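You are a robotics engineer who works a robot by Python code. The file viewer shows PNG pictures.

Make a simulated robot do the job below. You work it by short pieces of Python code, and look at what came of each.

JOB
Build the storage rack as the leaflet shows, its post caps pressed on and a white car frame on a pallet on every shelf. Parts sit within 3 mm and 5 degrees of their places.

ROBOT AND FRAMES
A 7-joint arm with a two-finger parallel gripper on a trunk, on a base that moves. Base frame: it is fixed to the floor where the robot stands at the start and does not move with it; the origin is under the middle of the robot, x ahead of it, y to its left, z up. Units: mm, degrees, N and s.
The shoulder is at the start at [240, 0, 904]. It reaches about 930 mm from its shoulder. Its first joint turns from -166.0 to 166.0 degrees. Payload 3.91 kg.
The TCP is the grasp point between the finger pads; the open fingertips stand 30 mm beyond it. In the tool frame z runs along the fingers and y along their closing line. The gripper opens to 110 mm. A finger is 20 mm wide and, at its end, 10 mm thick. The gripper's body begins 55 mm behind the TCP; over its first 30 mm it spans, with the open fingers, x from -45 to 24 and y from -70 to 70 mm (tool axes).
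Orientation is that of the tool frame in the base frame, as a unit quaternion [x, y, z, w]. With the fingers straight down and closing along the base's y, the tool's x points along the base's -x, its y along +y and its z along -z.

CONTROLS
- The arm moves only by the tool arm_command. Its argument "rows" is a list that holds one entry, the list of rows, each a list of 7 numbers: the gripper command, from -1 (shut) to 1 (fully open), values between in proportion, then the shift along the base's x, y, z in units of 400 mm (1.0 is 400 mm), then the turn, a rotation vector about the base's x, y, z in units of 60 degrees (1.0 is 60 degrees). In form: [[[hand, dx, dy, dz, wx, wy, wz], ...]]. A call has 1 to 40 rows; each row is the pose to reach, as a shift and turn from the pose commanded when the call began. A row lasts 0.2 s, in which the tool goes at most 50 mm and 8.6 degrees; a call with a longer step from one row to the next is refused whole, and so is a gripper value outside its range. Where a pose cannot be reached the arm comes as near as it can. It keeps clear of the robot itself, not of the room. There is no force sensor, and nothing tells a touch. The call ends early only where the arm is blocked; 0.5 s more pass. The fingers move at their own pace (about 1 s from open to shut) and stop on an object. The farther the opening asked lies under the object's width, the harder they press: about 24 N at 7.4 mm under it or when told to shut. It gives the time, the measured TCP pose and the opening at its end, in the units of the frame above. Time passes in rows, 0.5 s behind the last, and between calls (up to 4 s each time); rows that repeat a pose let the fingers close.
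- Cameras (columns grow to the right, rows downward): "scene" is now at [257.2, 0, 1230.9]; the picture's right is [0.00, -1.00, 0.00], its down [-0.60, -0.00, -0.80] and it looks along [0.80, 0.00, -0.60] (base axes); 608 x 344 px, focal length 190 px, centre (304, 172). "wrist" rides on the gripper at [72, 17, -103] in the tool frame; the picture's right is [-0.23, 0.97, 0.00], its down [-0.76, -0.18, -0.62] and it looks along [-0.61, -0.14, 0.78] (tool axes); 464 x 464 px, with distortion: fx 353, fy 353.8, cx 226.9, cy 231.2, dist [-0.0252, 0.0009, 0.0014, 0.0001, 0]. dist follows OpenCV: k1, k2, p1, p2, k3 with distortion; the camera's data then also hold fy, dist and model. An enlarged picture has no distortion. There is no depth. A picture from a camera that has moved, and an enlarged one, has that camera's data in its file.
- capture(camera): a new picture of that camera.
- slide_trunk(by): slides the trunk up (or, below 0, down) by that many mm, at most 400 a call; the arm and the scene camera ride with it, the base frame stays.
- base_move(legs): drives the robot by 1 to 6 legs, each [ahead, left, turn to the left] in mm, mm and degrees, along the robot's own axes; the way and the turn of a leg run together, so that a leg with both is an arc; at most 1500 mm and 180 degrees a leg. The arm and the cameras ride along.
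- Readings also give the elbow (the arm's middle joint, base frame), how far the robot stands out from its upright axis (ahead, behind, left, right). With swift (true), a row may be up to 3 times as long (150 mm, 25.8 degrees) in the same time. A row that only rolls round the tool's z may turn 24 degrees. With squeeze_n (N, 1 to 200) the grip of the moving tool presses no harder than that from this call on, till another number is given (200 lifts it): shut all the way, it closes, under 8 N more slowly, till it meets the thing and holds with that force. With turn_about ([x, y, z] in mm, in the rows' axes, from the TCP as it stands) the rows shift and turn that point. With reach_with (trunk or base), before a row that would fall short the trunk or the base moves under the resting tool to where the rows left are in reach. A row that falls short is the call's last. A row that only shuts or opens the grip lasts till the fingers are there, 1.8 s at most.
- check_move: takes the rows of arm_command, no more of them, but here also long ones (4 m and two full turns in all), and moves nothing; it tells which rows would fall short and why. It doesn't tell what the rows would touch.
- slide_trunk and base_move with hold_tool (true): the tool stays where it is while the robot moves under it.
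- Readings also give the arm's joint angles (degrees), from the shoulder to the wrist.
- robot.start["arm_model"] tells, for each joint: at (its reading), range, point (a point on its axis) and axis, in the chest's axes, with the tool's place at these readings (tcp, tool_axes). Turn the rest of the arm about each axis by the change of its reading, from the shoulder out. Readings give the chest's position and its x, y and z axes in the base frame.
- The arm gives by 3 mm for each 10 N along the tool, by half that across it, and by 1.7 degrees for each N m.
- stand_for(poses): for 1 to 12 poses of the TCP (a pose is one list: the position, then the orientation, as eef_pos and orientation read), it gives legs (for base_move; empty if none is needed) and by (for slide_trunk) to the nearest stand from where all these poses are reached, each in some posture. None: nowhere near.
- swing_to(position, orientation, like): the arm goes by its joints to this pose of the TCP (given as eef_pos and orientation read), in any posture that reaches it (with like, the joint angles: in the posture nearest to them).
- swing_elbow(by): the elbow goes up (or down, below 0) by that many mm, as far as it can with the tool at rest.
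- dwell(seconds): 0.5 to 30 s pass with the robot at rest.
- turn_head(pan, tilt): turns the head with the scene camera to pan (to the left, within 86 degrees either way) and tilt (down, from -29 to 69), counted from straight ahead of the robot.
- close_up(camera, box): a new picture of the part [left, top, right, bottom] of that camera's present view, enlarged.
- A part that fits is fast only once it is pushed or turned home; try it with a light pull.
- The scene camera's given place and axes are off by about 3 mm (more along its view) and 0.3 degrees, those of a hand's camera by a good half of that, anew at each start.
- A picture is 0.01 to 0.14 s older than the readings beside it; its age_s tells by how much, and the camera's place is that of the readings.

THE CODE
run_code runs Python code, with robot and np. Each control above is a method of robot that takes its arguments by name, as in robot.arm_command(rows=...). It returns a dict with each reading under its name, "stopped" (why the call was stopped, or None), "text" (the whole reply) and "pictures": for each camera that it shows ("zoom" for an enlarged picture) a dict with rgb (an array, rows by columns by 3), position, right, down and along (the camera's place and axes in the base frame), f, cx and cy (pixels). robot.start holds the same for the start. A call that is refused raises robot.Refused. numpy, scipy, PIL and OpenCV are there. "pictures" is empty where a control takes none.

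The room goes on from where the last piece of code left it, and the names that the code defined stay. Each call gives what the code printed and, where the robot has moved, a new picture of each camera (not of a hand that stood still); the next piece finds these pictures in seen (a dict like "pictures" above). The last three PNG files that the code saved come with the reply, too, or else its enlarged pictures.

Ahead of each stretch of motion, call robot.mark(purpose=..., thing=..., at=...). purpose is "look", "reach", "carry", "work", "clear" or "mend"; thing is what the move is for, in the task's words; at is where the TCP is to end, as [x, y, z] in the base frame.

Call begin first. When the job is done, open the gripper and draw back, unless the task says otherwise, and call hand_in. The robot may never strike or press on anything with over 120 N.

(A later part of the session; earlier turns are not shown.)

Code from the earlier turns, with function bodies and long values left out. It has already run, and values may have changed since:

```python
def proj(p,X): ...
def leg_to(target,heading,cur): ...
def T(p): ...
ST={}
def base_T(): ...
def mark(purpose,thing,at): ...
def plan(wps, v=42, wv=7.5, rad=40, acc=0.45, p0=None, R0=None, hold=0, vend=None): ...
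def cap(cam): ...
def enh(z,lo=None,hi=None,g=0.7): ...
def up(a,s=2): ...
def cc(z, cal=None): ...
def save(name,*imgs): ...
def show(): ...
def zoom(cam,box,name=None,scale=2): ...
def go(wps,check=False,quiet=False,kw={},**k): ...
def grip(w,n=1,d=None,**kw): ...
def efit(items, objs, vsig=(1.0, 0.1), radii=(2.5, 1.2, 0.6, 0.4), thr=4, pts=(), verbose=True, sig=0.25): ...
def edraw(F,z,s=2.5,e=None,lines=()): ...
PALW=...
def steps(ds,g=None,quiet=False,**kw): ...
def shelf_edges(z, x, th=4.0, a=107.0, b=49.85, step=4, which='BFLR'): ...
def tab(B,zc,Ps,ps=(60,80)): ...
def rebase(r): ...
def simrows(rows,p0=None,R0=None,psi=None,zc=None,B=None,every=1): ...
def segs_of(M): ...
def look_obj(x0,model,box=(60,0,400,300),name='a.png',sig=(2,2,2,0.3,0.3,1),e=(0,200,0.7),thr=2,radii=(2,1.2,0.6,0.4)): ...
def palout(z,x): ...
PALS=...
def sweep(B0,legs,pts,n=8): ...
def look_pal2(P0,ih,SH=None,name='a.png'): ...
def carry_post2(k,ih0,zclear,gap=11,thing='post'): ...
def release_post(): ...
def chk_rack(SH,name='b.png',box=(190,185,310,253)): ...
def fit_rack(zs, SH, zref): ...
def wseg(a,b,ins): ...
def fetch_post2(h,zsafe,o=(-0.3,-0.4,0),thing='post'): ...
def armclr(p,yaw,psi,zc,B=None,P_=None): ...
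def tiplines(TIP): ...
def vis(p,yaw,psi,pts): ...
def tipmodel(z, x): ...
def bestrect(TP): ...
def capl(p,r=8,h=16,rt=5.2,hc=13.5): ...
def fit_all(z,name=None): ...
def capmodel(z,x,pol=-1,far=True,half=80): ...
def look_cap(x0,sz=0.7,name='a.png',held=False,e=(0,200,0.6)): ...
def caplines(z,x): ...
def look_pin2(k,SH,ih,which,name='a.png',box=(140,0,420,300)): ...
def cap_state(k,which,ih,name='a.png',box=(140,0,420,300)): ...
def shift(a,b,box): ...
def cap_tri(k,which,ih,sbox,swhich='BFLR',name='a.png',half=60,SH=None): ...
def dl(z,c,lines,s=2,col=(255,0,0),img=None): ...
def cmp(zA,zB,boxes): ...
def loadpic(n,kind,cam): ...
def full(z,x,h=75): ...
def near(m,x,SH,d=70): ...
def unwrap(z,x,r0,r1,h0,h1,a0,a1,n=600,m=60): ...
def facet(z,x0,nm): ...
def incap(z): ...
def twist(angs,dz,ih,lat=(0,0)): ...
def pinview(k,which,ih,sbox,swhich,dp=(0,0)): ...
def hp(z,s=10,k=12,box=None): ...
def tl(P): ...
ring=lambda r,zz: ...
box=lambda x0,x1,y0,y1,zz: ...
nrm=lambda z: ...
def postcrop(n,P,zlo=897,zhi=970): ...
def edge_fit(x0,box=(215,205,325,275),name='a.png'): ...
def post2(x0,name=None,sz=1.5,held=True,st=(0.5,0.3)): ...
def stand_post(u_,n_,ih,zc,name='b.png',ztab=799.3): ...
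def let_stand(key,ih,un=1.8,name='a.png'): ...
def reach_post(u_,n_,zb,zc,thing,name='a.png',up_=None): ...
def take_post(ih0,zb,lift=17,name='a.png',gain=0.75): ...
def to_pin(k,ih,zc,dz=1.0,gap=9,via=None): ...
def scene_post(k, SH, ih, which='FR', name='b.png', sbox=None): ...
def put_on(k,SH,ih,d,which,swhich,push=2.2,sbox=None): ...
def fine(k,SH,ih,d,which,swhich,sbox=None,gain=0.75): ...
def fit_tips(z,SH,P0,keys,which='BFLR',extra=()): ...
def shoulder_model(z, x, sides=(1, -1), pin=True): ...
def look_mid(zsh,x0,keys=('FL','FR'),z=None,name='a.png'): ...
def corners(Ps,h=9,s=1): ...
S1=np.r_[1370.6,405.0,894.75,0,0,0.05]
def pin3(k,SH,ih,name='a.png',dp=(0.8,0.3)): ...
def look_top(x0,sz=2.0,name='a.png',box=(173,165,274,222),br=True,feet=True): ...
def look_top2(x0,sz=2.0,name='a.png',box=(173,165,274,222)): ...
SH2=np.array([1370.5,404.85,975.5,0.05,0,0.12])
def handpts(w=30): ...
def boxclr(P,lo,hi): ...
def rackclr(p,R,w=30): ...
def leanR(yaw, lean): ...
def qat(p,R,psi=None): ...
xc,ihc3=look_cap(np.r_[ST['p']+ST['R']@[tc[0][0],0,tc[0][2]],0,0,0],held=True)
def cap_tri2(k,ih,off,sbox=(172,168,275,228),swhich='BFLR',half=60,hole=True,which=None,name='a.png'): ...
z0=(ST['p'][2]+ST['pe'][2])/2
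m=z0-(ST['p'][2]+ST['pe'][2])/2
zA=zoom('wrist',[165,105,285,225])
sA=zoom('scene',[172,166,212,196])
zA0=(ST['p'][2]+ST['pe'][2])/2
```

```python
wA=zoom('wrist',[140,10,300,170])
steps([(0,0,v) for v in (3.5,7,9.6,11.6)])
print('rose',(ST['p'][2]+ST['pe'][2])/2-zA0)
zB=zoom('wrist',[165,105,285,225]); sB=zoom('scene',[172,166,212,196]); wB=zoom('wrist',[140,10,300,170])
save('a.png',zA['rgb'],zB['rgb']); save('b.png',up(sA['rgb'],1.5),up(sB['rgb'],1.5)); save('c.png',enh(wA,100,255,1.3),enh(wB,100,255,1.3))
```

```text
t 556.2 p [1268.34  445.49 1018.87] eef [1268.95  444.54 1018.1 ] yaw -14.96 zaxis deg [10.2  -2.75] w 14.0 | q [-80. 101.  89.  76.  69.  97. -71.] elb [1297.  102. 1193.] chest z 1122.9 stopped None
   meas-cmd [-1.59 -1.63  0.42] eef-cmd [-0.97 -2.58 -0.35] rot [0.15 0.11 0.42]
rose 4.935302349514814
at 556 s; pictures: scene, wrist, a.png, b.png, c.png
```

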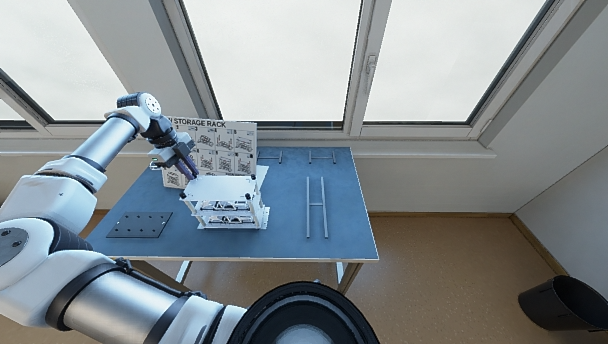

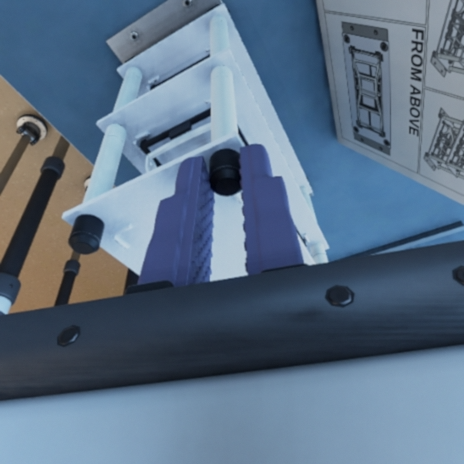

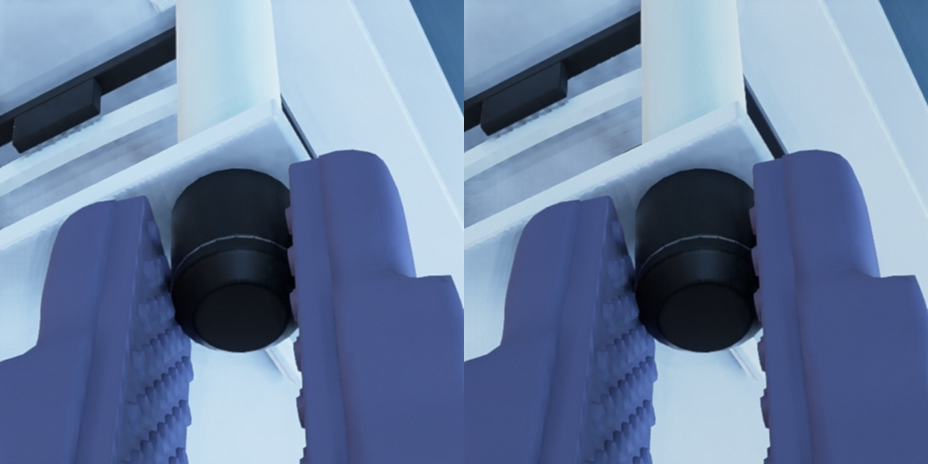

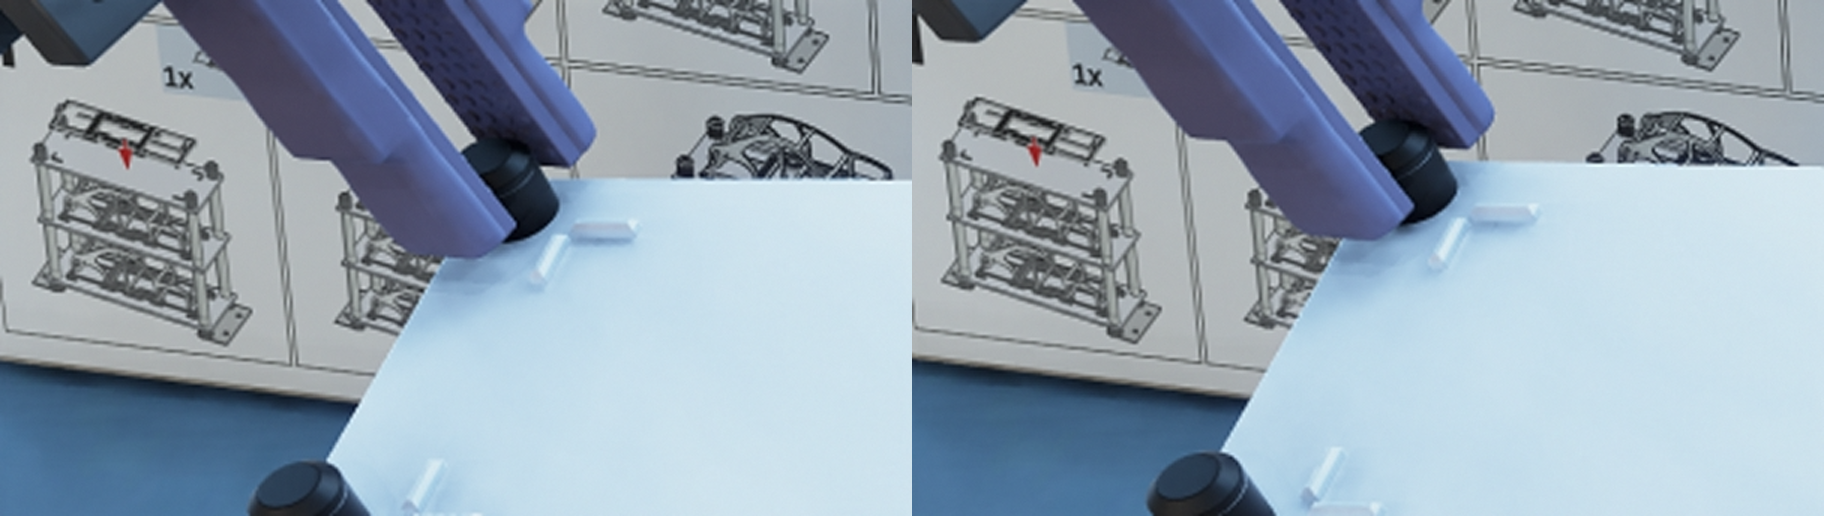

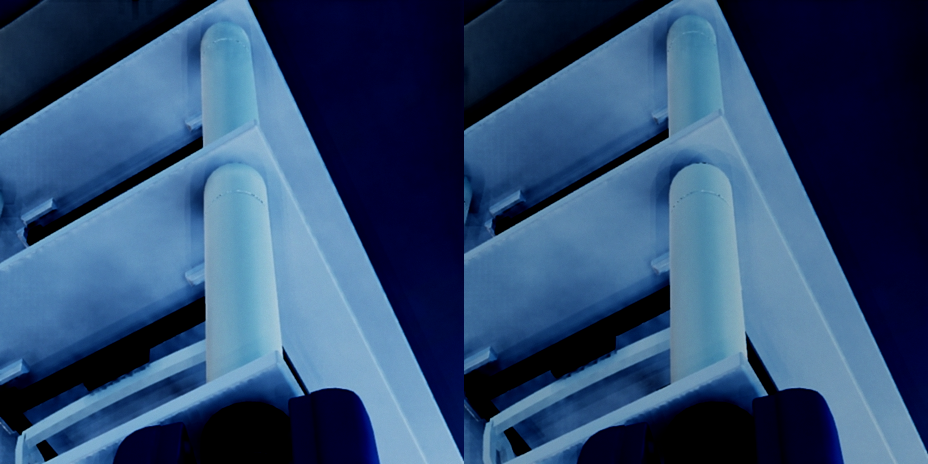

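```python
steps([(0,0,-v) for v in (2.6,5.0,6.8)])
print('above pressed pose',(ST['p'][2]+ST['pe'][2])/2-zA0)
wC=zoom('wrist',[140,10,300,170]); save('c.png',enh(wA,100,255,1.3),enh(wC,100,255,1.3))
```

```text
t 557.1 p [1269.06  445.29 1012.83] eef [1268.53  445.58 1013.5 ] yaw -14.85 zaxis deg [10.23 -2.61] w 14.0 | q [-80. 101.  90.  76.  70.  96. -71.] elb [1299.   97. 1189.] chest z 1123.1 stopped None
   meas-cmd [-0.86 -1.83  1.18] eef-cmd [-1.39 -1.54  1.85] rot [0.27 0.08 0.55]
above pressed pose -0.3845104853846806
at 557 s; pictures: scene, wrist, c.png
```

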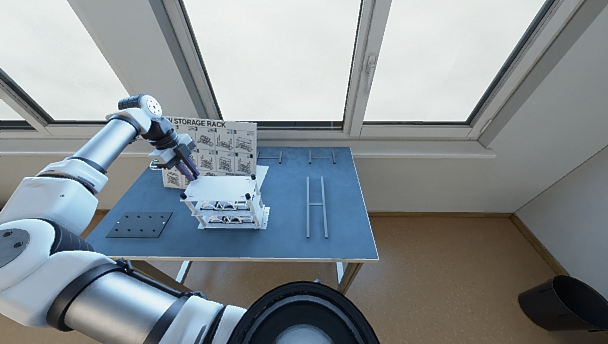

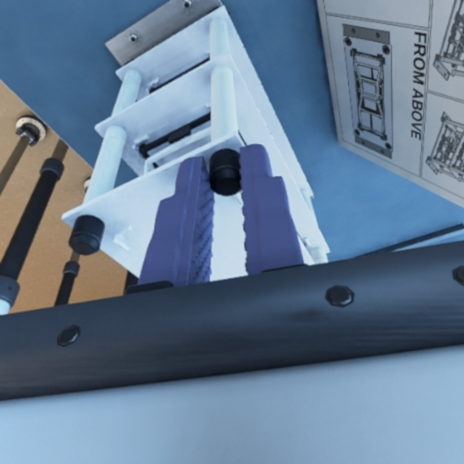

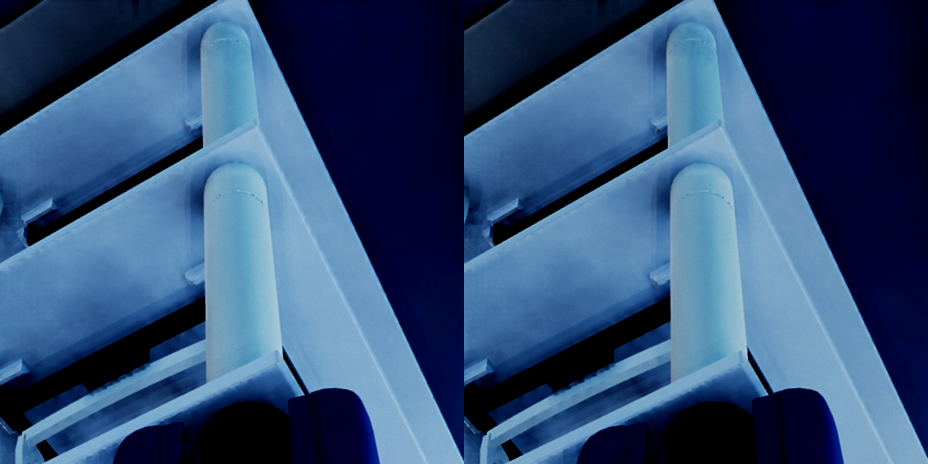

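```python
Ps=[((1125,794,965),180),((1085,794,832),180),((1085,780,1145),180),((1230,600,1145),180),((1370.5,405,1010),180),((1370.5,405,1080),180),((920,700,925),90),((920,746,833),90),((920,740,1145),90),((1364,405,1016),180)]
for B in [(490,365,23)]:
    for zc in (1122,):
        tab(B,zc,Ps,ps=(20,40,60))
print(ST['r']['text'])
```

```text
===== (490, 365, 23) 1122
(1125, 794, 965) 180 (50, 110) 60: q[-61, 115, 107, 96, 65, 72, -4] clr 89 e[777, 783, 1267]
(1085, 794, 832) 180 (30, 130) 40: q[-53, 119, 134, 102, 61, 46, -2] clr 31 e[812, 771, 1273] | 60: q[-63, 106, 117, 102, 78, 61, -8] clr 36 e[765, 806, 1206]
(1085, 780, 1145) 180 (70, 100) 
(1230, 600, 1145) 180 (70, 100) 
(1370.5, 405, 1010) 180 (30, 120) 40: q[7, 119, 133, 56, 41, 76, -23] clr 204 e[1033, 522, 1274] | 60: q[2, 111, 113, 56, 60, 84, -29] clr 156 e[1041, 552, 1237]
(1370.5, 405, 1080) 180 (40, 110) 40: q[9, 122, 132, 50, 39, 84, -21] clr 226 e[1025, 511, 1294] | 60: q[4, 115, 112, 50, 57, 91, -26] clr 185 e[1035, 538, 1262]
(920, 700, 925) 90 (60, 110) 60: q[-93, 118, 100, 139, 77, 63, 73] clr 91 e[600, 760, 1288]
(920, 746, 833) 90 (50, 120) 60: q[-88, 110, 116, 131, 90, 57, 75] clr 83 e[618, 791, 1232]
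(920, 740, 1145) 90 (70, 100) 
(1364, 405, 1016) 180 (30, 120) 40: q[6, 120, 133, 59, 41, 76, -24] clr 207 e[1029, 526, 1281] | 60: q[1, 112, 113, 59, 60, 84, -30] clr 157 e[1037, 558, 1243]
time_s: 557.1
eef_pos: [1310.8, -299.2, 1013.5]
orientation: [0.398, 0.913, -0.036, 0.086]
gripper_width: 14.0
joint angles: [-79.9, 100.8, 89.7, 75.8, 69.5, 96.4, -71.1]
elbow: [1150.8, -610.5, 1189.0]
joints allow a turn about the tool's z of: [240.0, -100.0]
trunk travel left (down, up): [-636.0, 46.0]
robot x, y, heading: [1266.5, -1071.6, 59.0]
stands out: [748.0, 340.0, 475.0, 340.0]
chest position: [1339.9, -951.8, 1123.1]
chest axes: [[0.5175, 0.8557, 0.0003], [-0.8557, 0.5175, 0.0002], [-0.0001, -0.0004, 1.0]]
head pan, tilt: [-0.1, 44.9]
at 557 s; pictures: none, as the robot has not moved
```

```python
Ps=[((1085,794,832),180),((1085,780,1128),180),((1370.5,405,1010),180),((920,746,833),90),((930,700,1000),90)]
for B in [(490,350,22),(490,380,22),(490,420,15),(490,460,10)]:
    for zc in (1120,1160):
        tab(B,zc,Ps,ps=(60,70))
```

```text
===== (490, 350, 22) 1120
(1085, 794, 832) 180 (30, 130) 60: q[-65, 106, 117, 99, 77, 61, -5] clr 34 e[763, 788, 1202] | 70: q[-68, 99, 110, 99, 84, 69, -7] clr 36 e[746, 797, 1163]
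(1085, 780, 1128) 180 (70, 100) 70: q[-72, 120, 86, 93, 60, 92, -1] clr 219 e[726, 753, 1301]
(1370.5, 405, 1010) 180 (30, 120) 60: q[-1, 111, 113, 57, 60, 84, -28] clr 161 e[1038, 545, 1238] | 70: q[-3, 107, 104, 57, 69, 88, -30] clr 138 e[1042, 556, 1215]
(920, 746, 833) 90 (50, 120) 60: q[-90, 110, 116, 128, 89, 58, 79] clr 83 e[614, 770, 1229] | 70: q[-94, 102, 110, 128, 93, 67, 79] clr 83 e[589, 774, 1182]
(930, 700, 1000) 90 (60, 110) 60: q[-99, 123, 88, 133, 64, 70, 82] clr 130 e[586, 716, 1316] | 70: q[-99, 114, 84, 133, 69, 78, 78] clr 130 e[576, 741, 1268]
===== (490, 350, 22) 1160
(1085, 794, 832) 180 (30, 140) 60: q[-63, 102, 120, 97, 80, 59, -6] clr 34 e[772, 792, 1219] | 70: q[-67, 96, 113, 97, 87, 66, -7] clr 36 e[753, 799, 1181]
(1085, 780, 1128) 180 (70, 100) 70: q[-72, 117, 88, 96, 63, 89, -2] clr 223 e[724, 761, 1326]
(1370.5, 405, 1010) 180 (30, 130) 60: q[-2, 109, 114, 59, 61, 80, -29] clr 175 e[1042, 550, 1261] | 70: q[-3, 104, 105, 59, 70, 85, -31] clr 150 e[1045, 560, 1238]
(920, 746, 833) 90 (40, 130) 60: q[-87, 106, 121, 126, 94, 56, 77] clr 83 e[625, 781, 1244] | 70: q[-92, 98, 116, 126, 98, 64, 78] clr 83 e[597, 781, 1198]
(930, 700, 1000) 90 (60, 110) 60: q[-96, 121, 95, 135, 70, 66, 79] clr 130 e[596, 731, 1340] | 70: q[-97, 111, 91, 135, 75, 75, 76] clr 130 e[582, 751, 1291]
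===== (490, 380, 22) 1120
(1085, 794, 832) 180 (40, 130) 60: q[-64, 107, 117, 104, 78, 61, -10] clr 37 e[767, 817, 1207] | 70: q[-67, 99, 110, 104, 85, 68, -12] clr 39 e[749, 827, 1167]
(1085, 780, 1128) 180 (70, 100) 70: q[-72, 120, 84, 97, 59, 92, -5] clr 220 e[724, 781, 1304]
(1370.5, 405, 1010) 180 (30, 120) 60: q[2, 111, 113, 56, 60, 84, -30] clr 151 e[1043, 558, 1236] | 70: q[0, 107, 104, 56, 69, 88, -32] clr 128 e[1048, 568, 1215]
(920, 746, 833) 90 (50, 120) 60: q[-89, 111, 116, 132, 91, 57, 73] clr 83 e[620, 801, 1232] | 70: q[-93, 102, 111, 132, 95, 67, 73] clr 83 e[594, 806, 1184]
(930, 700, 1000) 90 (60, 110) 60: q[-99, 123, 85, 137, 63, 69, 77] clr 130 e[590, 746, 1318] | 70: q[-98, 114, 82, 137, 68, 78, 73] clr 130 e[581, 772, 1269]
===== (490, 380, 22) 1160
(1085, 794, 832) 180 (30, 130) 60: q[-63, 103, 120, 102, 82, 58, -11] clr 38 e[776, 820, 1223] | 70: q[-66, 96, 114, 102, 89, 66, -12] clr 39 e[756, 828, 1184]
(1085, 780, 1128) 180 (70, 100) 70: q[-72, 118, 87, 101, 62, 88, -7] clr 224 e[723, 790, 1328]
(1370.5, 405, 1010) 180 (30, 130) 60: q[1, 108, 115, 58, 61, 80, -31] clr 166 e[1048, 562, 1259] | 70: q[0, 104, 105, 58, 70, 85, -33] clr 141 e[1051, 573, 1237]
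(920, 746, 833) 90 (40, 130) 60: q[-86, 107, 121, 130, 97, 55, 70] clr 83 e[632, 812, 1246] | 70: q[-91, 99, 116, 130, 101, 64, 72] clr 83 e[603, 812, 1200]
(930, 700, 1000) 90 (60, 110) 60: q[-95, 121, 93, 139, 70, 66, 74] clr 130 e[601, 761, 1343] | 70: q[-96, 111, 89, 139, 75, 74, 71] clr 130 e[589, 783, 1292]
===== (490, 420, 15) 1120
(1085, 794, 832) 180 (40, 130) 60: q[-72, 107, 117, 107, 80, 60, -13] clr 39 e[770, 829, 1211] | 70: q[-76, 100, 110, 107, 86, 68, -14] clr 40 e[751, 839, 1169]
(1085, 780, 1128) 180 (70, 100) 70: q[-81, 120, 82, 100, 59, 91, -7] clr 221 e[725, 793, 1306]
(1370.5, 405, 1010) 180 (30, 120) 60: q[-6, 112, 113, 60, 60, 83, -32] clr 145 e[1051, 572, 1241] | 70: q[-7, 107, 103, 60, 69, 88, -35] clr 120 e[1055, 583, 1218]
(920, 746, 833) 90 (50, 120) 60: q[-97, 111, 116, 135, 93, 57, 71] clr 83 e[623, 811, 1234] | 70: q[-101, 102, 111, 135, 96, 66, 72] clr 83 e[597, 815, 1185]
(930, 700, 1000) 90 (60, 110) 60: q[-107, 123, 84, 140, 63, 69, 76] clr 130 e[591, 754, 1319] | 70: q[-106, 114, 81, 140, 68, 78, 72] clr 130 e[583, 781, 1270]
===== (490, 420, 15) 1160
(1085, 794, 832) 180 (30, 130) 60: q[-71, 103, 120, 105, 83, 58, -14] clr 39 e[779, 833, 1226] | 70: q[-74, 96, 114, 105, 90, 66, -14] clr 40 e[759, 841, 1186]
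(1085, 780, 1128) 180 (70, 100) 70: q[-81, 118, 85, 104, 62, 88, -8] clr 224 e[724, 801, 1330]
(1370.5, 405, 1010) 180 (30, 130) 60: q[-6, 109, 114, 61, 61, 80, -33] clr 161 e[1055, 576, 1264] | 70: q[-8, 104, 105, 61, 70, 84, -36] clr 134 e[1059, 587, 1240]
(920, 746, 833) 90 (40, 130) 60: q[-94, 107, 122, 133, 99, 55, 68] clr 83 e[635, 822, 1247] | 70: q[-99, 99, 117, 133, 102, 64, 70] clr 83 e[606, 822, 1200]
(930, 700, 1000) 90 (60, 110) 60: q[-104, 121, 92, 141, 71, 65, 72] clr 130 e[604, 770, 1345] | 70: q[-104, 112, 88, 141, 75, 74, 69] clr 130 e[592, 792, 1293]
===== (490, 460, 10) 1120
(1085, 794, 832) 180 (40, 130) 60: q[-77, 108, 117, 110, 81, 60, -16] clr 41 e[774, 848, 1214] | 70: q[-81, 100, 110, 110, 87, 68, -17] clr 42 e[755, 859, 1171]
(1085, 780, 1128) 180 (70, 100) 70: q[-87, 120, 81, 103, 58, 91, -10] clr 222 e[726, 811, 1307]
(1370.5, 405, 1010) 180 (30, 120) 60: q[-9, 112, 113, 60, 60, 83, -35] clr 138 e[1057, 583, 1242] | 70: q[-11, 107, 103, 60, 69, 87, -37] clr 113 e[1062, 594, 1218]
(920, 746, 833) 90 (50, 120) 60: q[-102, 111, 116, 138, 94, 57, 67] clr 83 e[629, 830, 1236] | 70: q[-106, 103, 111, 138, 98, 66, 68] clr 83 e[602, 835, 1186]
(930, 700, 1000) 90 (60, 110) 60: q[-113, 123, 82, 143, 63, 69, 73] clr 130 e[595, 773, 1321] | 70: q[-111, 114, 79, 143, 67, 77, 68] clr 130 e[589, 800, 1271]
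===== (490, 460, 10) 1160
(1085, 794, 832) 180 (30, 130) 60: q[-76, 104, 120, 108, 85, 57, -18] clr 41 e[784, 852, 1230] | 70: q[-79, 97, 114, 108, 91, 65, -18] clr 42 e[763, 860, 1188]
(1085, 780, 1128) 180 (70, 100) 70: q[-87, 118, 84, 107, 62, 87, -11] clr 225 e[725, 820, 1332]
(1370.5, 405, 1010) 180 (30, 130) 60: q[-10, 109, 114, 62, 61, 79, -36] clr 155 e[1062, 587, 1265] | 70: q[-11, 104, 105, 62, 70, 84, -38] clr 128 e[1066, 598, 1240]
(920, 746, 833) 90 (40, 130) 60: q[-99, 107, 122, 136, 101, 55, 64] clr 83 e[642, 842, 1248] | 70: q[-104, 99, 118, 136, 104, 64, 67] clr 83 e[612, 842, 1201]
(930, 700, 1000) 90 (60, 110) 60: q[-109, 121, 90, 144, 71, 65, 69] clr 130 e[609, 789, 1346] | 70: q[-109, 112, 87, 144, 75, 74, 66] clr 130 e[598, 812, 1295]
at 557 s; pictures: none, as the robot has not moved
```

```python
mark('clear','post cap',(1480,386,1130))
grip(30,d=(0,0,1.2))
p=ST['p']; ax=ST['R'][:,2]
go([(p-ax*48,ST['R'],30),((1480,386,1130),249,82)],rad=[25],check=True)
B0=base_T(); l1=leg_to((775,-165),B0[2],B0); l2=leg_to((490,360),22,(775,-165,B0[2])); print(l1,l2)
sweep(B0,[l1,l2],[ST['p']+[0,0,-30],T(ST['r']['elbow'])],n=6)
zs=zoom('scene',[160,160,290,240]); save('a.png',up(zs['rgb'],2))
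```

```text
grip 30 -> 30.1 None [1268.82  444.73 1012.15]
t 561.9 p [1480.12  385.78 1127.57] eef [1481.36  386.54 1129.  ] yaw -111.17 zaxis deg [-0.21  0.22] w 85.1 | q [-81. 106.  67. 112.  66. 104. -15.] elb [1304.   85. 1233.] chest z 1120.7 stopped None
   meas-cmd [-0.99 -2.6  -3.12] eef-cmd [ 0.26 -1.84 -1.7 ] rot [ 0.17 -0.12  0.27]
[84.89039872100851, 866.1802982842731, 0.0] [299.33325417905763, 560.358661165533, -69.21189736768001]
[1498. -220.   91.] corner 793 [([1335, 397, 1098], 247), ([1159, 97, 1233], 596)]
[1354. -209.   91.] corner 675 [([1191, 408, 1098], 257), ([1015, 108, 1233], 605)]
[1209. -198.   91.] corner 571 [([1046, 419, 1098], 266), ([870, 119, 1233], 620)]
[1064. -187.   91.] corner 487 [([902, 430, 1098], 293), ([725, 130, 1233], 665)]
[ 920. -176.   91.] corner 437 [([757, 441, 1098], 376), ([581, 141, 1233], 736)]
[ 775. -165.   91.] corner 431 [([612, 452, 1098], 489), ([436, 152, 1233], 827)]
[ 686. -108.   80.] corner 406 [([650, 529, 1098], 427), ([417, 270, 1233], 777)]
[610. -34.  68.] corner 387 [([702, 597, 1098], 359), ([423, 390, 1233], 718)]
[551.  53.  57.] corner 375 [([767, 654, 1098], 285), ([452, 506, 1233], 649)]
[510. 151.  45.] corner 371 [([842, 696, 1098], 206), ([504, 615, 1233], 575)]
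[489. 254.  34.] corner 376 [([924, 722, 1098], 126), ([576, 710, 1233], 498)]
[490. 360.  22.] corner 389 [([1009, 731, 1098], 52), ([666, 789, 1233], 422)]
at 562 s; pictures: scene, wrist, a.png
```

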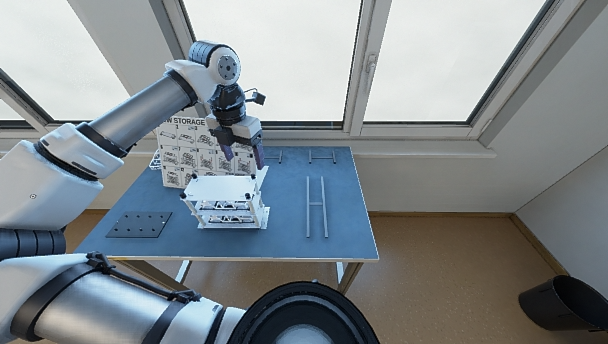

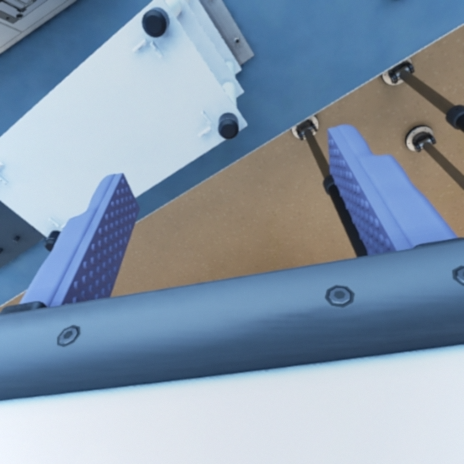

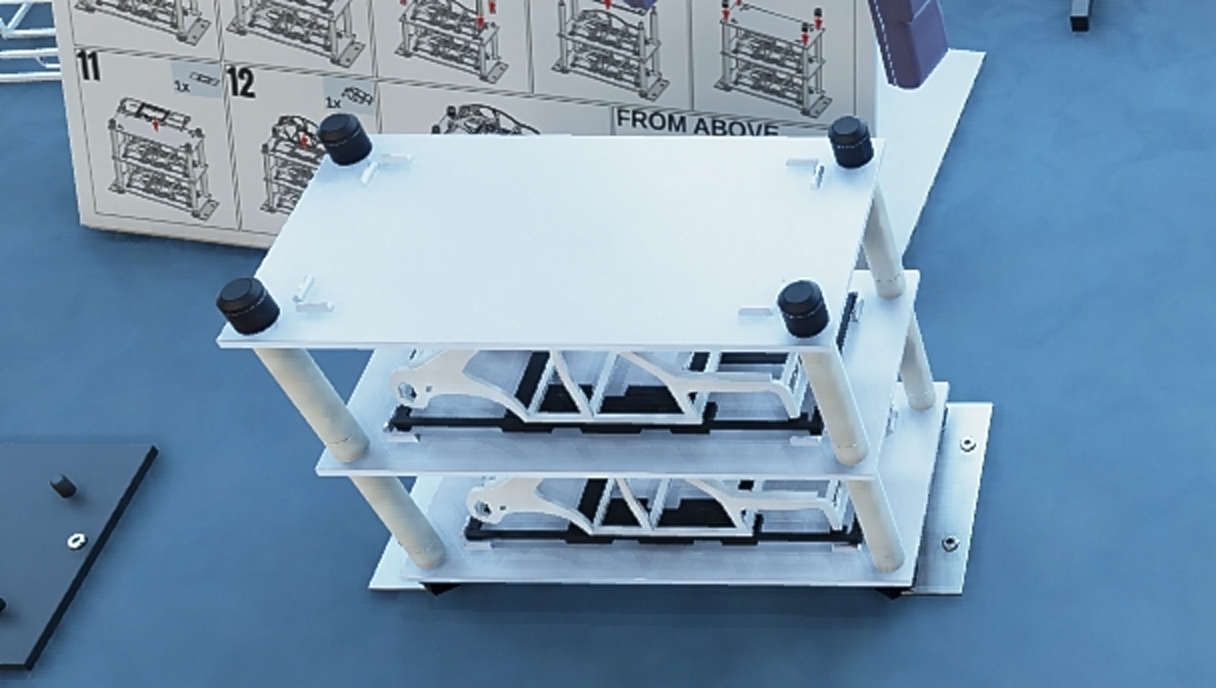

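```python
z=zoom('scene',[173,165,274,222]); F=efit([(z,'s1',shelf_edges(z,S1,which='FR',step=2.5)),(z,'sh',shelf_edges(z,SH2,step=2.5))],{'s1':(S1,[0.01]*6),'sh':(SH2,[1,1,0.5,0.15,0.15,0.3])},vsig=(1.5,0.12),radii=(3,1.5,0.8,0.4),thr=2)
SH2b=F['sh'].copy()
mark('reach','pallet',(1085,794,832))
B0=base_T()
r=robot.base_move(legs=[leg_to((745,-175),B0[2],B0)]); rebase(r); print(r['stopped'])
l2=leg_to((485,360),22,base_T()); print(l2)
sweep(base_T(),[l2],[ST['p']+[0,0,-30],T(ST['r']['elbow'])],n=6)
```

```text
s1 [1370.6   405.    894.75   -0.     -0.      0.05] sd [0.01 0.01 0.01 0.01 0.01 0.01]
sh [1370.81  405.45  975.64    0.12    0.05    0.09] sd [0.18 0.3  0.44 0.09 0.08 0.06]
 views [('scene', [0.64, 0.58, 0.57, -0.01, -0.03, -0.01])]
 edges [('scene', 's1', '131/155/162', 0.11), ('scene', 'sh', '251/277/324', 0.07)] pts []
t 569.0 p [ 585.49  450.81 1127.18] eef [ 585.19  450.95 1127.9 ] yaw -111.68 zaxis deg [-0.09  0.23] w 82.1 | q [-81. 106.  67. 112.  66. 104. -15.] elb [ 408.  151. 1231.] chest z 1121.7 stopped None
base [ 745.6 -169.6   90.7]
None
[315.06735633509095, 542.2279318460809, -68.71189736768002]
[ 660. -109.   79.] corner 420 [([627, 530, 1097], 449), ([393, 272, 1231], 795)]
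[589. -34.  68.] corner 401 [([683, 600, 1097], 377), ([402, 393, 1231], 734)]
[533.  55.  56.] corner 388 [([751, 657, 1097], 300), ([435, 510, 1231], 663)]
[497. 153.  45.] corner 383 [([830, 700, 1097], 218), ([491, 619, 1231], 585)]
[481. 256.  33.] corner 384 [([916, 726, 1097], 134), ([568, 713, 1231], 505)]
[485. 360.  22.] corner 394 [([1005, 734, 1097], 56), ([661, 791, 1231], 426)]
at 569 s; pictures: scene, wrist, 2441_zoom.png
```

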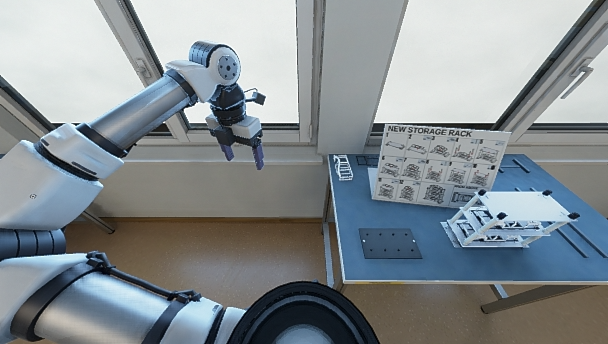

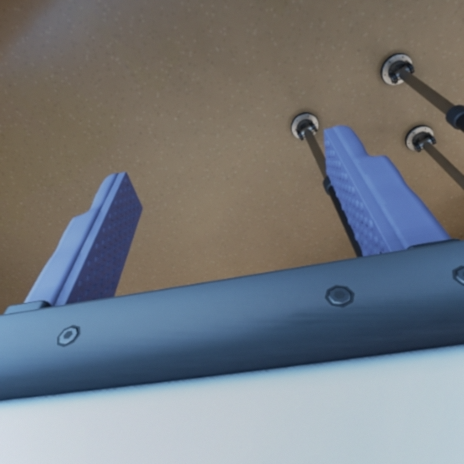

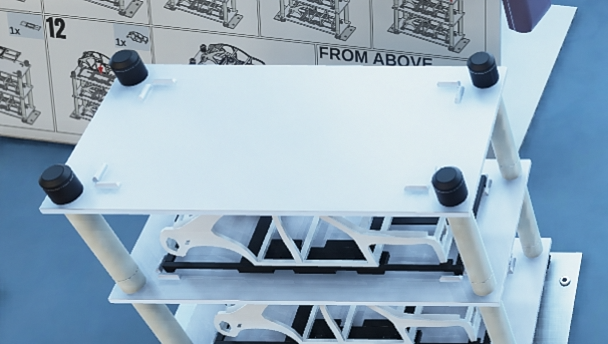

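```python
r=robot.base_move(legs=[l2]); rebase(r); print(r['stopped']); print(r['text'][:200])
c=cc(cap('scene')); u=proj(c,np.array([[1085,794,803.],[920,740,825.],[1370,405,975]])); print(u)
z1=zoom('scene',[u[0,0]-50,u[0,1]-30,u[0,0]+50,u[0,1]+30]); z2=zoom('scene',[u[1,0]-50,u[1,1]-30,u[1,0]+50,u[1,1]+30])
save('a.png',up(z1['rgb'],2)); save('b.png',up(z2['rgb'],2))
```

```text
t 573.8 p [ 990.4   746.23 1127.38] eef [ 989.76  745.67 1128.5 ] yaw -179.11 zaxis deg [0.28 0.26] w 82.1 | q [-81. 106.  67. 112.  66. 104. -15.] elb [ 647.  796. 1232.] chest z 1119.5 stopped None
  !! cut short: leg 1
base [479.  358.6  23.3]
None
time_s: 573.8
eef_pos: [1234.9, 103.3, 1128.5]
orientation: [0.963, -0.269, 0.002, -0.002]
gripper_width: 82.1
joint angles: [-81.4, 105.9, 67.2, 112.1, 66.3, 103.9, -14.6]
elbow: [972.1, 328.9, 1232.
[[264.98 198.67]
 [252.3  235.74]
 [383.01 148.61]]
at 574 s; pictures: scene, wrist, a.png, b.png
```

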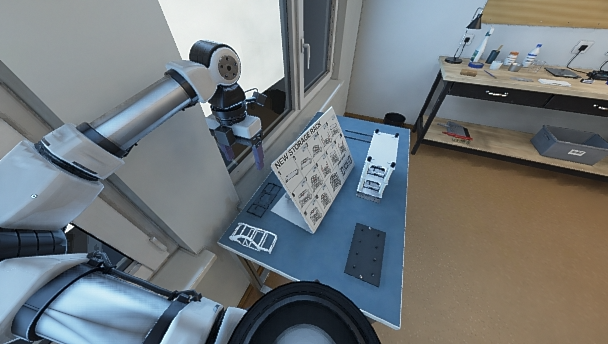

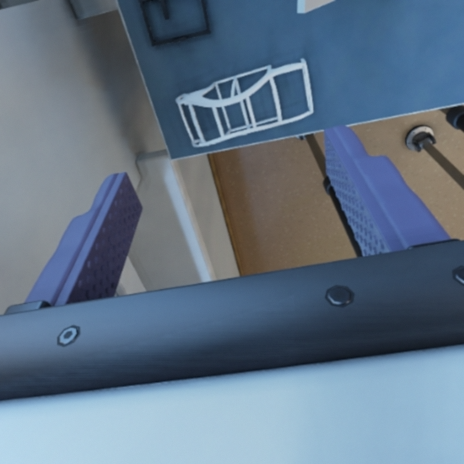

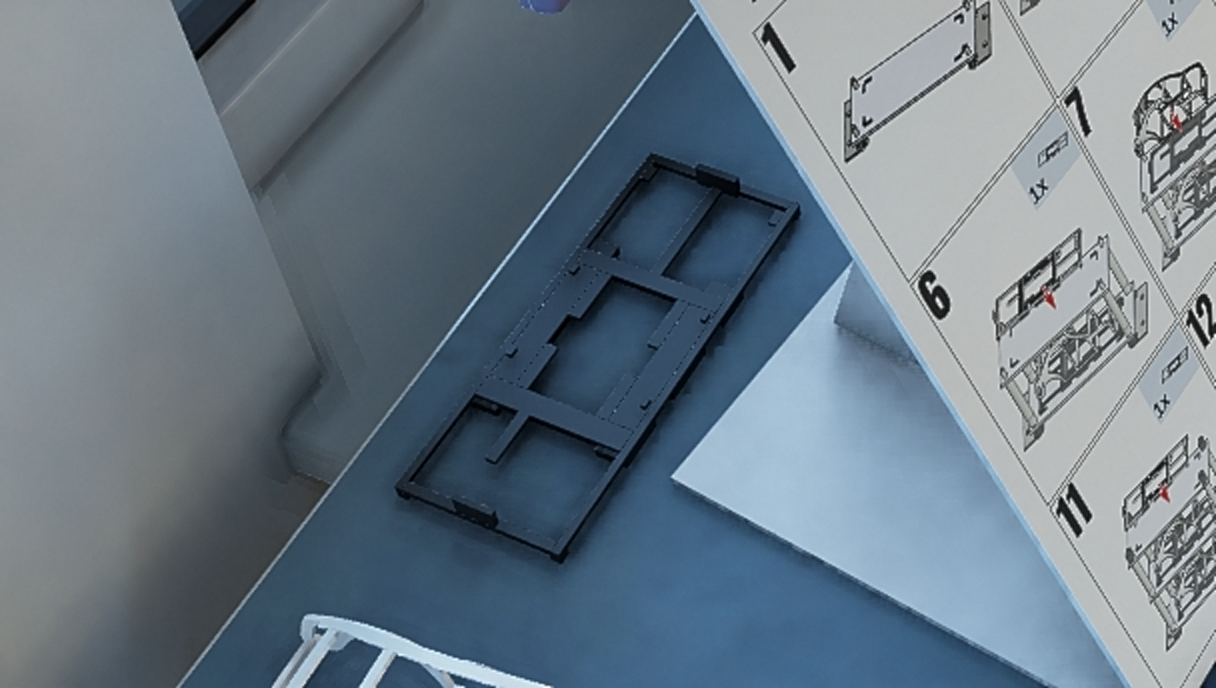

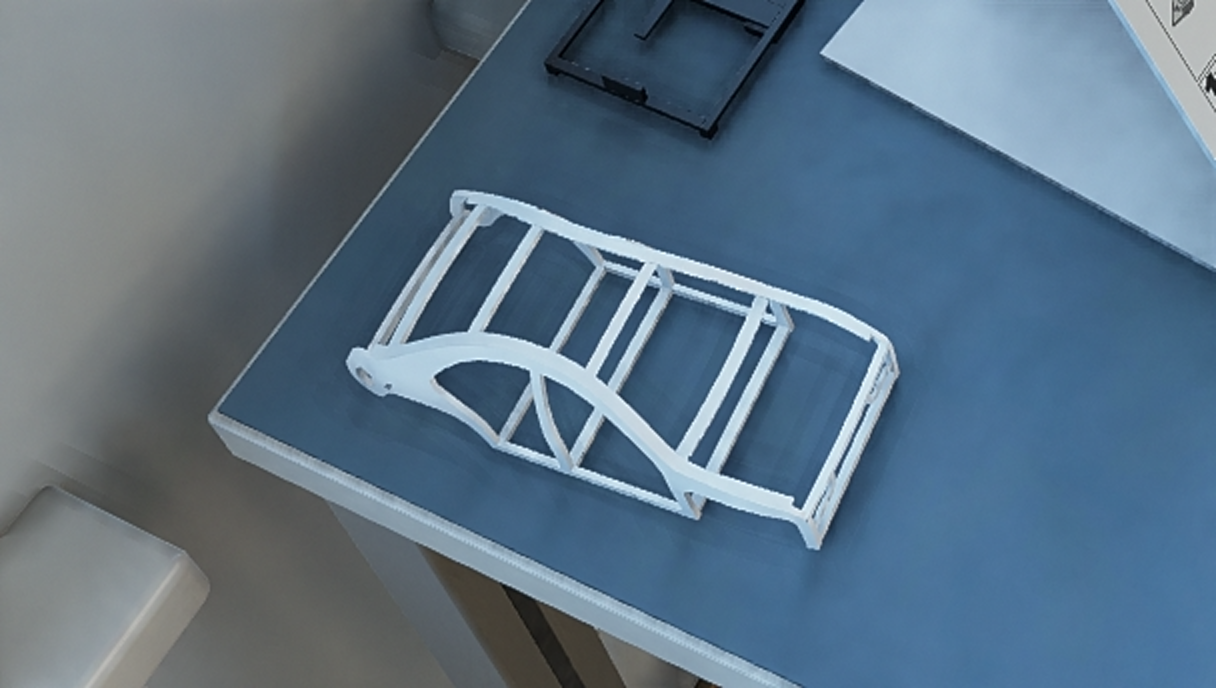

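```python
def hit(z,uv,h):
    c=cc(z); d=c['along']+c['right']*(uv[0]-c['cx'])/c['f']+c['down']*(uv[1]-c['cy'])/c['f']; return c['position']+d*(h-c['position'][2])/d[2]
print('foot',hit(z1,(672/2,478/2),802),hit(z1,(850/2,265/2),802),'strut',hit(z1,(836/2,320/2),802))
print('pallet corners',[hit(z1,(a/2,b/2),806).round(1) for a,b in [(396,488),(560,552),(800,207),(652,155)]])
print('table edge',hit(z1,(450/2,335/2),800),hit(z2,(210/2,416/2),800))
print(np.array(PALS)[:,:3].min(0),np.array(PALS)[:,:3].max(0),len(PALS)); print(np.array(PALW)[:,:3].min(0),np.array(PALW)[:,:3].max(0),len(PALW))
Fp=efit([(z1,'pal',PALS)],{'pal':(np.array([1085,794,806,0,0,-0.8]),[5,5,0.3,0.01,0.01,2])},vsig=(0.01,0.01),radii=(5,2.5,1.5,0.8,0.6))
save('a.png',edraw(Fp,z1,2,e=(0,200,0.8)))
u=proj(cc(cap('scene')),np.array([[1370,405,930.]]))[0]
z3=zoom('scene',[u[0]-70,u[1]-42,u[0]+70,u[1]+42]); Fs=efit([(z3,'sh',shelf_edges(z3,SH2b,step=2.5))],{'sh':(SH2b,[4,4,0.3,0.05,0.05,0.6])},vsig=(0.01,0.01),radii=(6,3,1.5,0.8,0.5),thr=2)
save('b.png',edraw(Fs,z3,2))
```

```text
foot [1043.68  743.67  802.  ] [1150.53  729.66  802.  ] strut [1125.67  722.79  802.  ]
pallet corners [array([1001.9,  826. ,  806. ]), array([1002.2,  761.5,  806. ]), array([1165.5,  758.1,  806. ]), array([1166.8,  823.3,  806. ])]
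table edge [1066.66  849.63  800.  ] [861.4  849.58 800.  ]
[-79.  -32.7   0. ] [71.23 29.8   0.  ] 158
[-82.55 -32.7    0.  ] [78.49 32.7   0.  ] 262
pal [1080.03  789.93  806.01    0.      0.     -2.52] sd [0.22 0.23 0.29 0.01 0.01 0.06]
 views [('scene', [-0.0, -0.0, 0.0, 0.0, 0.0, -0.0])]
 edges [('scene', 'pal', '47/110/158', 0.32)] pts []
sh [1373.04  404.94  976.68    0.07   -0.06   -0.1 ] sd [0.4  0.14 0.26 0.04 0.03 0.03]
 views [('scene', [-0.0, 0.0, 0.0, -0.01, -0.01, 0.01])]
 edges [('scene', 'sh', '194/291/324', 0.1)] pts []
at 574 s; pictures: a.png, b.png
```

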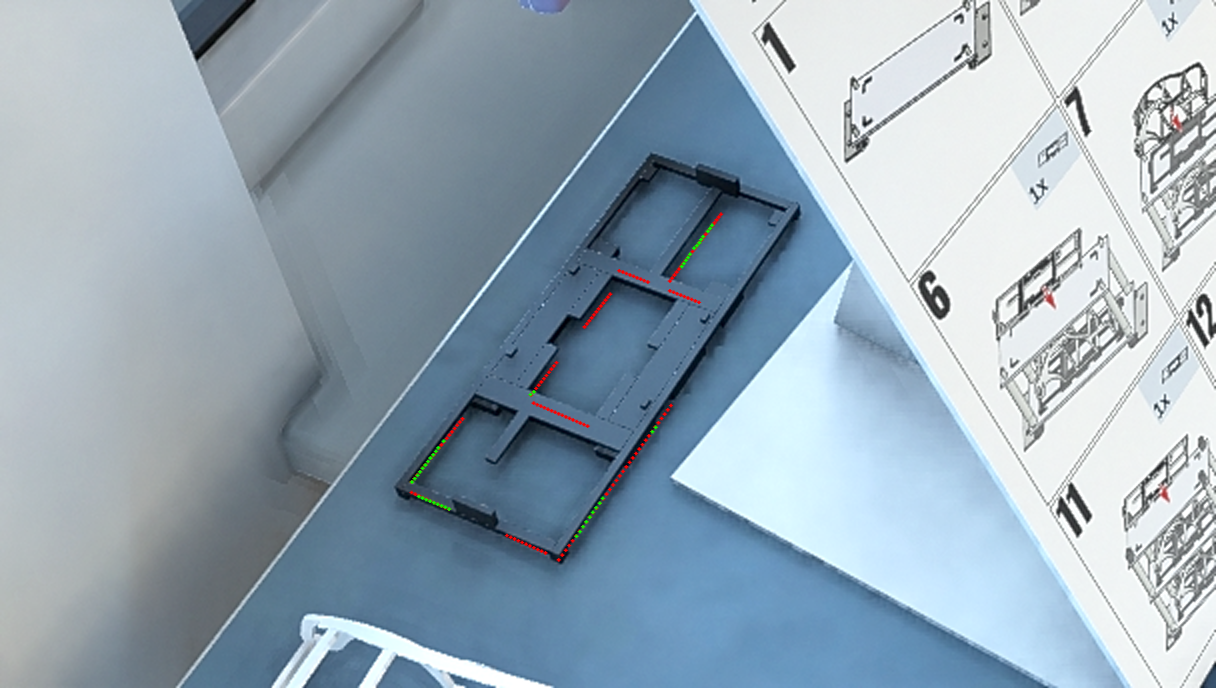

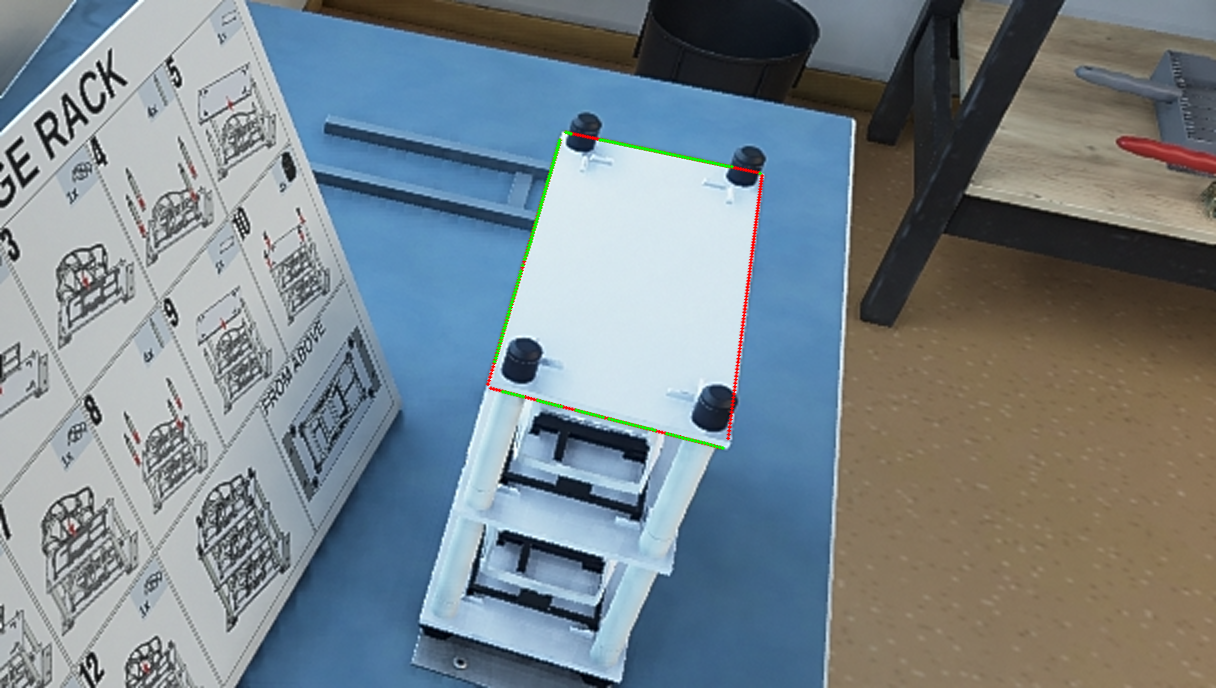

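```python
z4=zoom('scene',[255,95,355,185]); save('a.png',up(z4['rgb'],2))
c=cc(z4); print(proj(c,np.array([[1046,710,1068.],[1452,649,1068],[1026,564,803]]))*2)
xp=np.array([1084.1,792.2,806,0,0,-1.05])
p=ST['p']
wps=[((1084,812,1112),179,78),((1084,806,940),179,76),((1084,793,868),179,76)]
rows=plan(wps,rad=[45,40],vend=8); simrows(rows,every=1); print(robot.check_move(rows=[rows])['text'])
```

```text
[[ 335.29  511.52]
 [ 809.68   82.8 ]
 [ 659.33 1039.02]]
0 [ 998.  752. 1126.] yaw -179 q [-80, 106, 68, 110, 67, 104, -13] elb [ 652.  795. 1231.] arm clr 220 hand clr 48
1 [1021.  768. 1122.] yaw -180 q [-77, 106, 70, 105, 69, 104, -11] elb [ 674.  798. 1229.] arm clr 214 hand clr 29
2 [1054.  791. 1116.] yaw 180 q [-71, 105, 74, 97, 72, 104, -7] elb [ 705.  799. 1225.] arm clr 206 hand clr 32
3 [1080.  809. 1091.] yaw 179 q [-68, 104, 77, 92, 75, 102, -4] elb [ 728.  802. 1213.] arm clr 185 hand clr 47
4 [1084.  810. 1050.] yaw 179 q [-68, 101, 80, 94, 78, 99, -4] elb [ 728.  807. 1192.] arm clr 153 hand clr 49
5 [1084.  808. 1008.] yaw 179 q [-68, 98, 83, 97, 82, 96, -5] elb [ 725.  811. 1171.] arm clr 121 hand clr 31
6 [1084.  807.  966.] yaw 179 q [-69, 95, 86, 98, 85, 93, -6] elb [ 723.  813. 1151.] arm clr 90 hand clr 47
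7 [1084.  803.  931.] yaw 179 q [-69, 92, 89, 99, 88, 90, -6] elb [ 722.  814. 1133.] arm clr 66 hand clr 61
8 [1084.  799.  903.] yaw 179 q [-69, 90, 92, 100, 90, 88, -7] elb [ 723.  815. 1119.] arm clr 50 hand clr 71
9 [1084.  796.  884.] yaw 179 q [-68, 89, 93, 100, 92, 87, -8] elb [ 723.  814. 1109.] arm clr 41 hand clr 77
10 [1084.  794.  872.] yaw 179 q [-68, 88, 94, 100, 93, 86, -8] elb [ 724.  814. 1104.] arm clr 36 hand clr 81
11 [1084.  793.  868.] yaw 179 q [-68, 88, 95, 100, 93, 86, -8] elb [ 724.  814. 1102.] arm clr 35 hand clr 82
every row is in reach
at 574 s; pictures: scene, wrist, a.png
```

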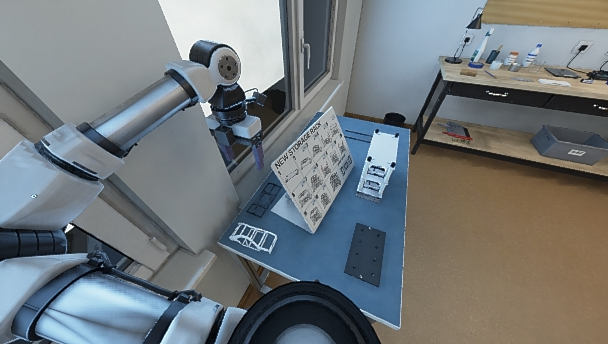

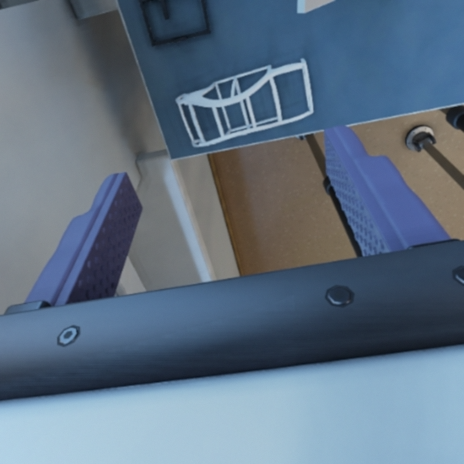

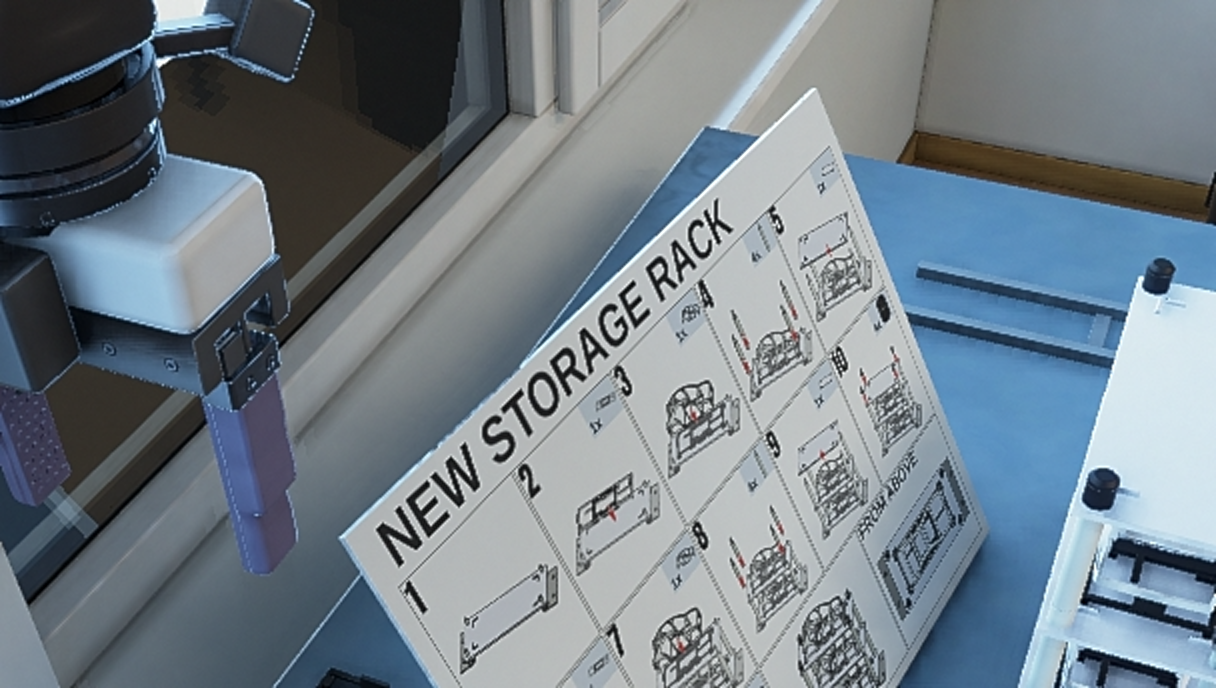

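```python
wps=[((1084,812,1120),179,78),((1084,806,940),179,76),((1084,793,872),179,76)]
go(wps,rad=[40,40],vend=8)
xp,tp=look_obj(xp,PALW,box=(40,0,400,300),sig=(3,3,1.5,0.1,0.1,1.5),radii=(3,2,1.2,0.6,0.4))
```

```text
t 576.8 p [1082.    793.01  871.86] eef [1083.6   792.02  871.9 ] yaw 179.21 zaxis deg [-0.33 -0.05] w 76.2 | q [-69.  88.  95. 101.  93.  86.  -9.] elb [ 721.  815. 1106.] chest z 1120.9 stopped None
   meas-cmd [-3.18 -0.51 -1.9 ] eef-cmd [-1.58 -1.5  -1.86] rot [-0.05  0.27  0.46]
obj [1080.4   793.93  798.42    0.05   -0.1    -0.95] in tool [-1.19 -0.96 73.44] 96/127
at 577 s; pictures: scene, wrist, a.png
```

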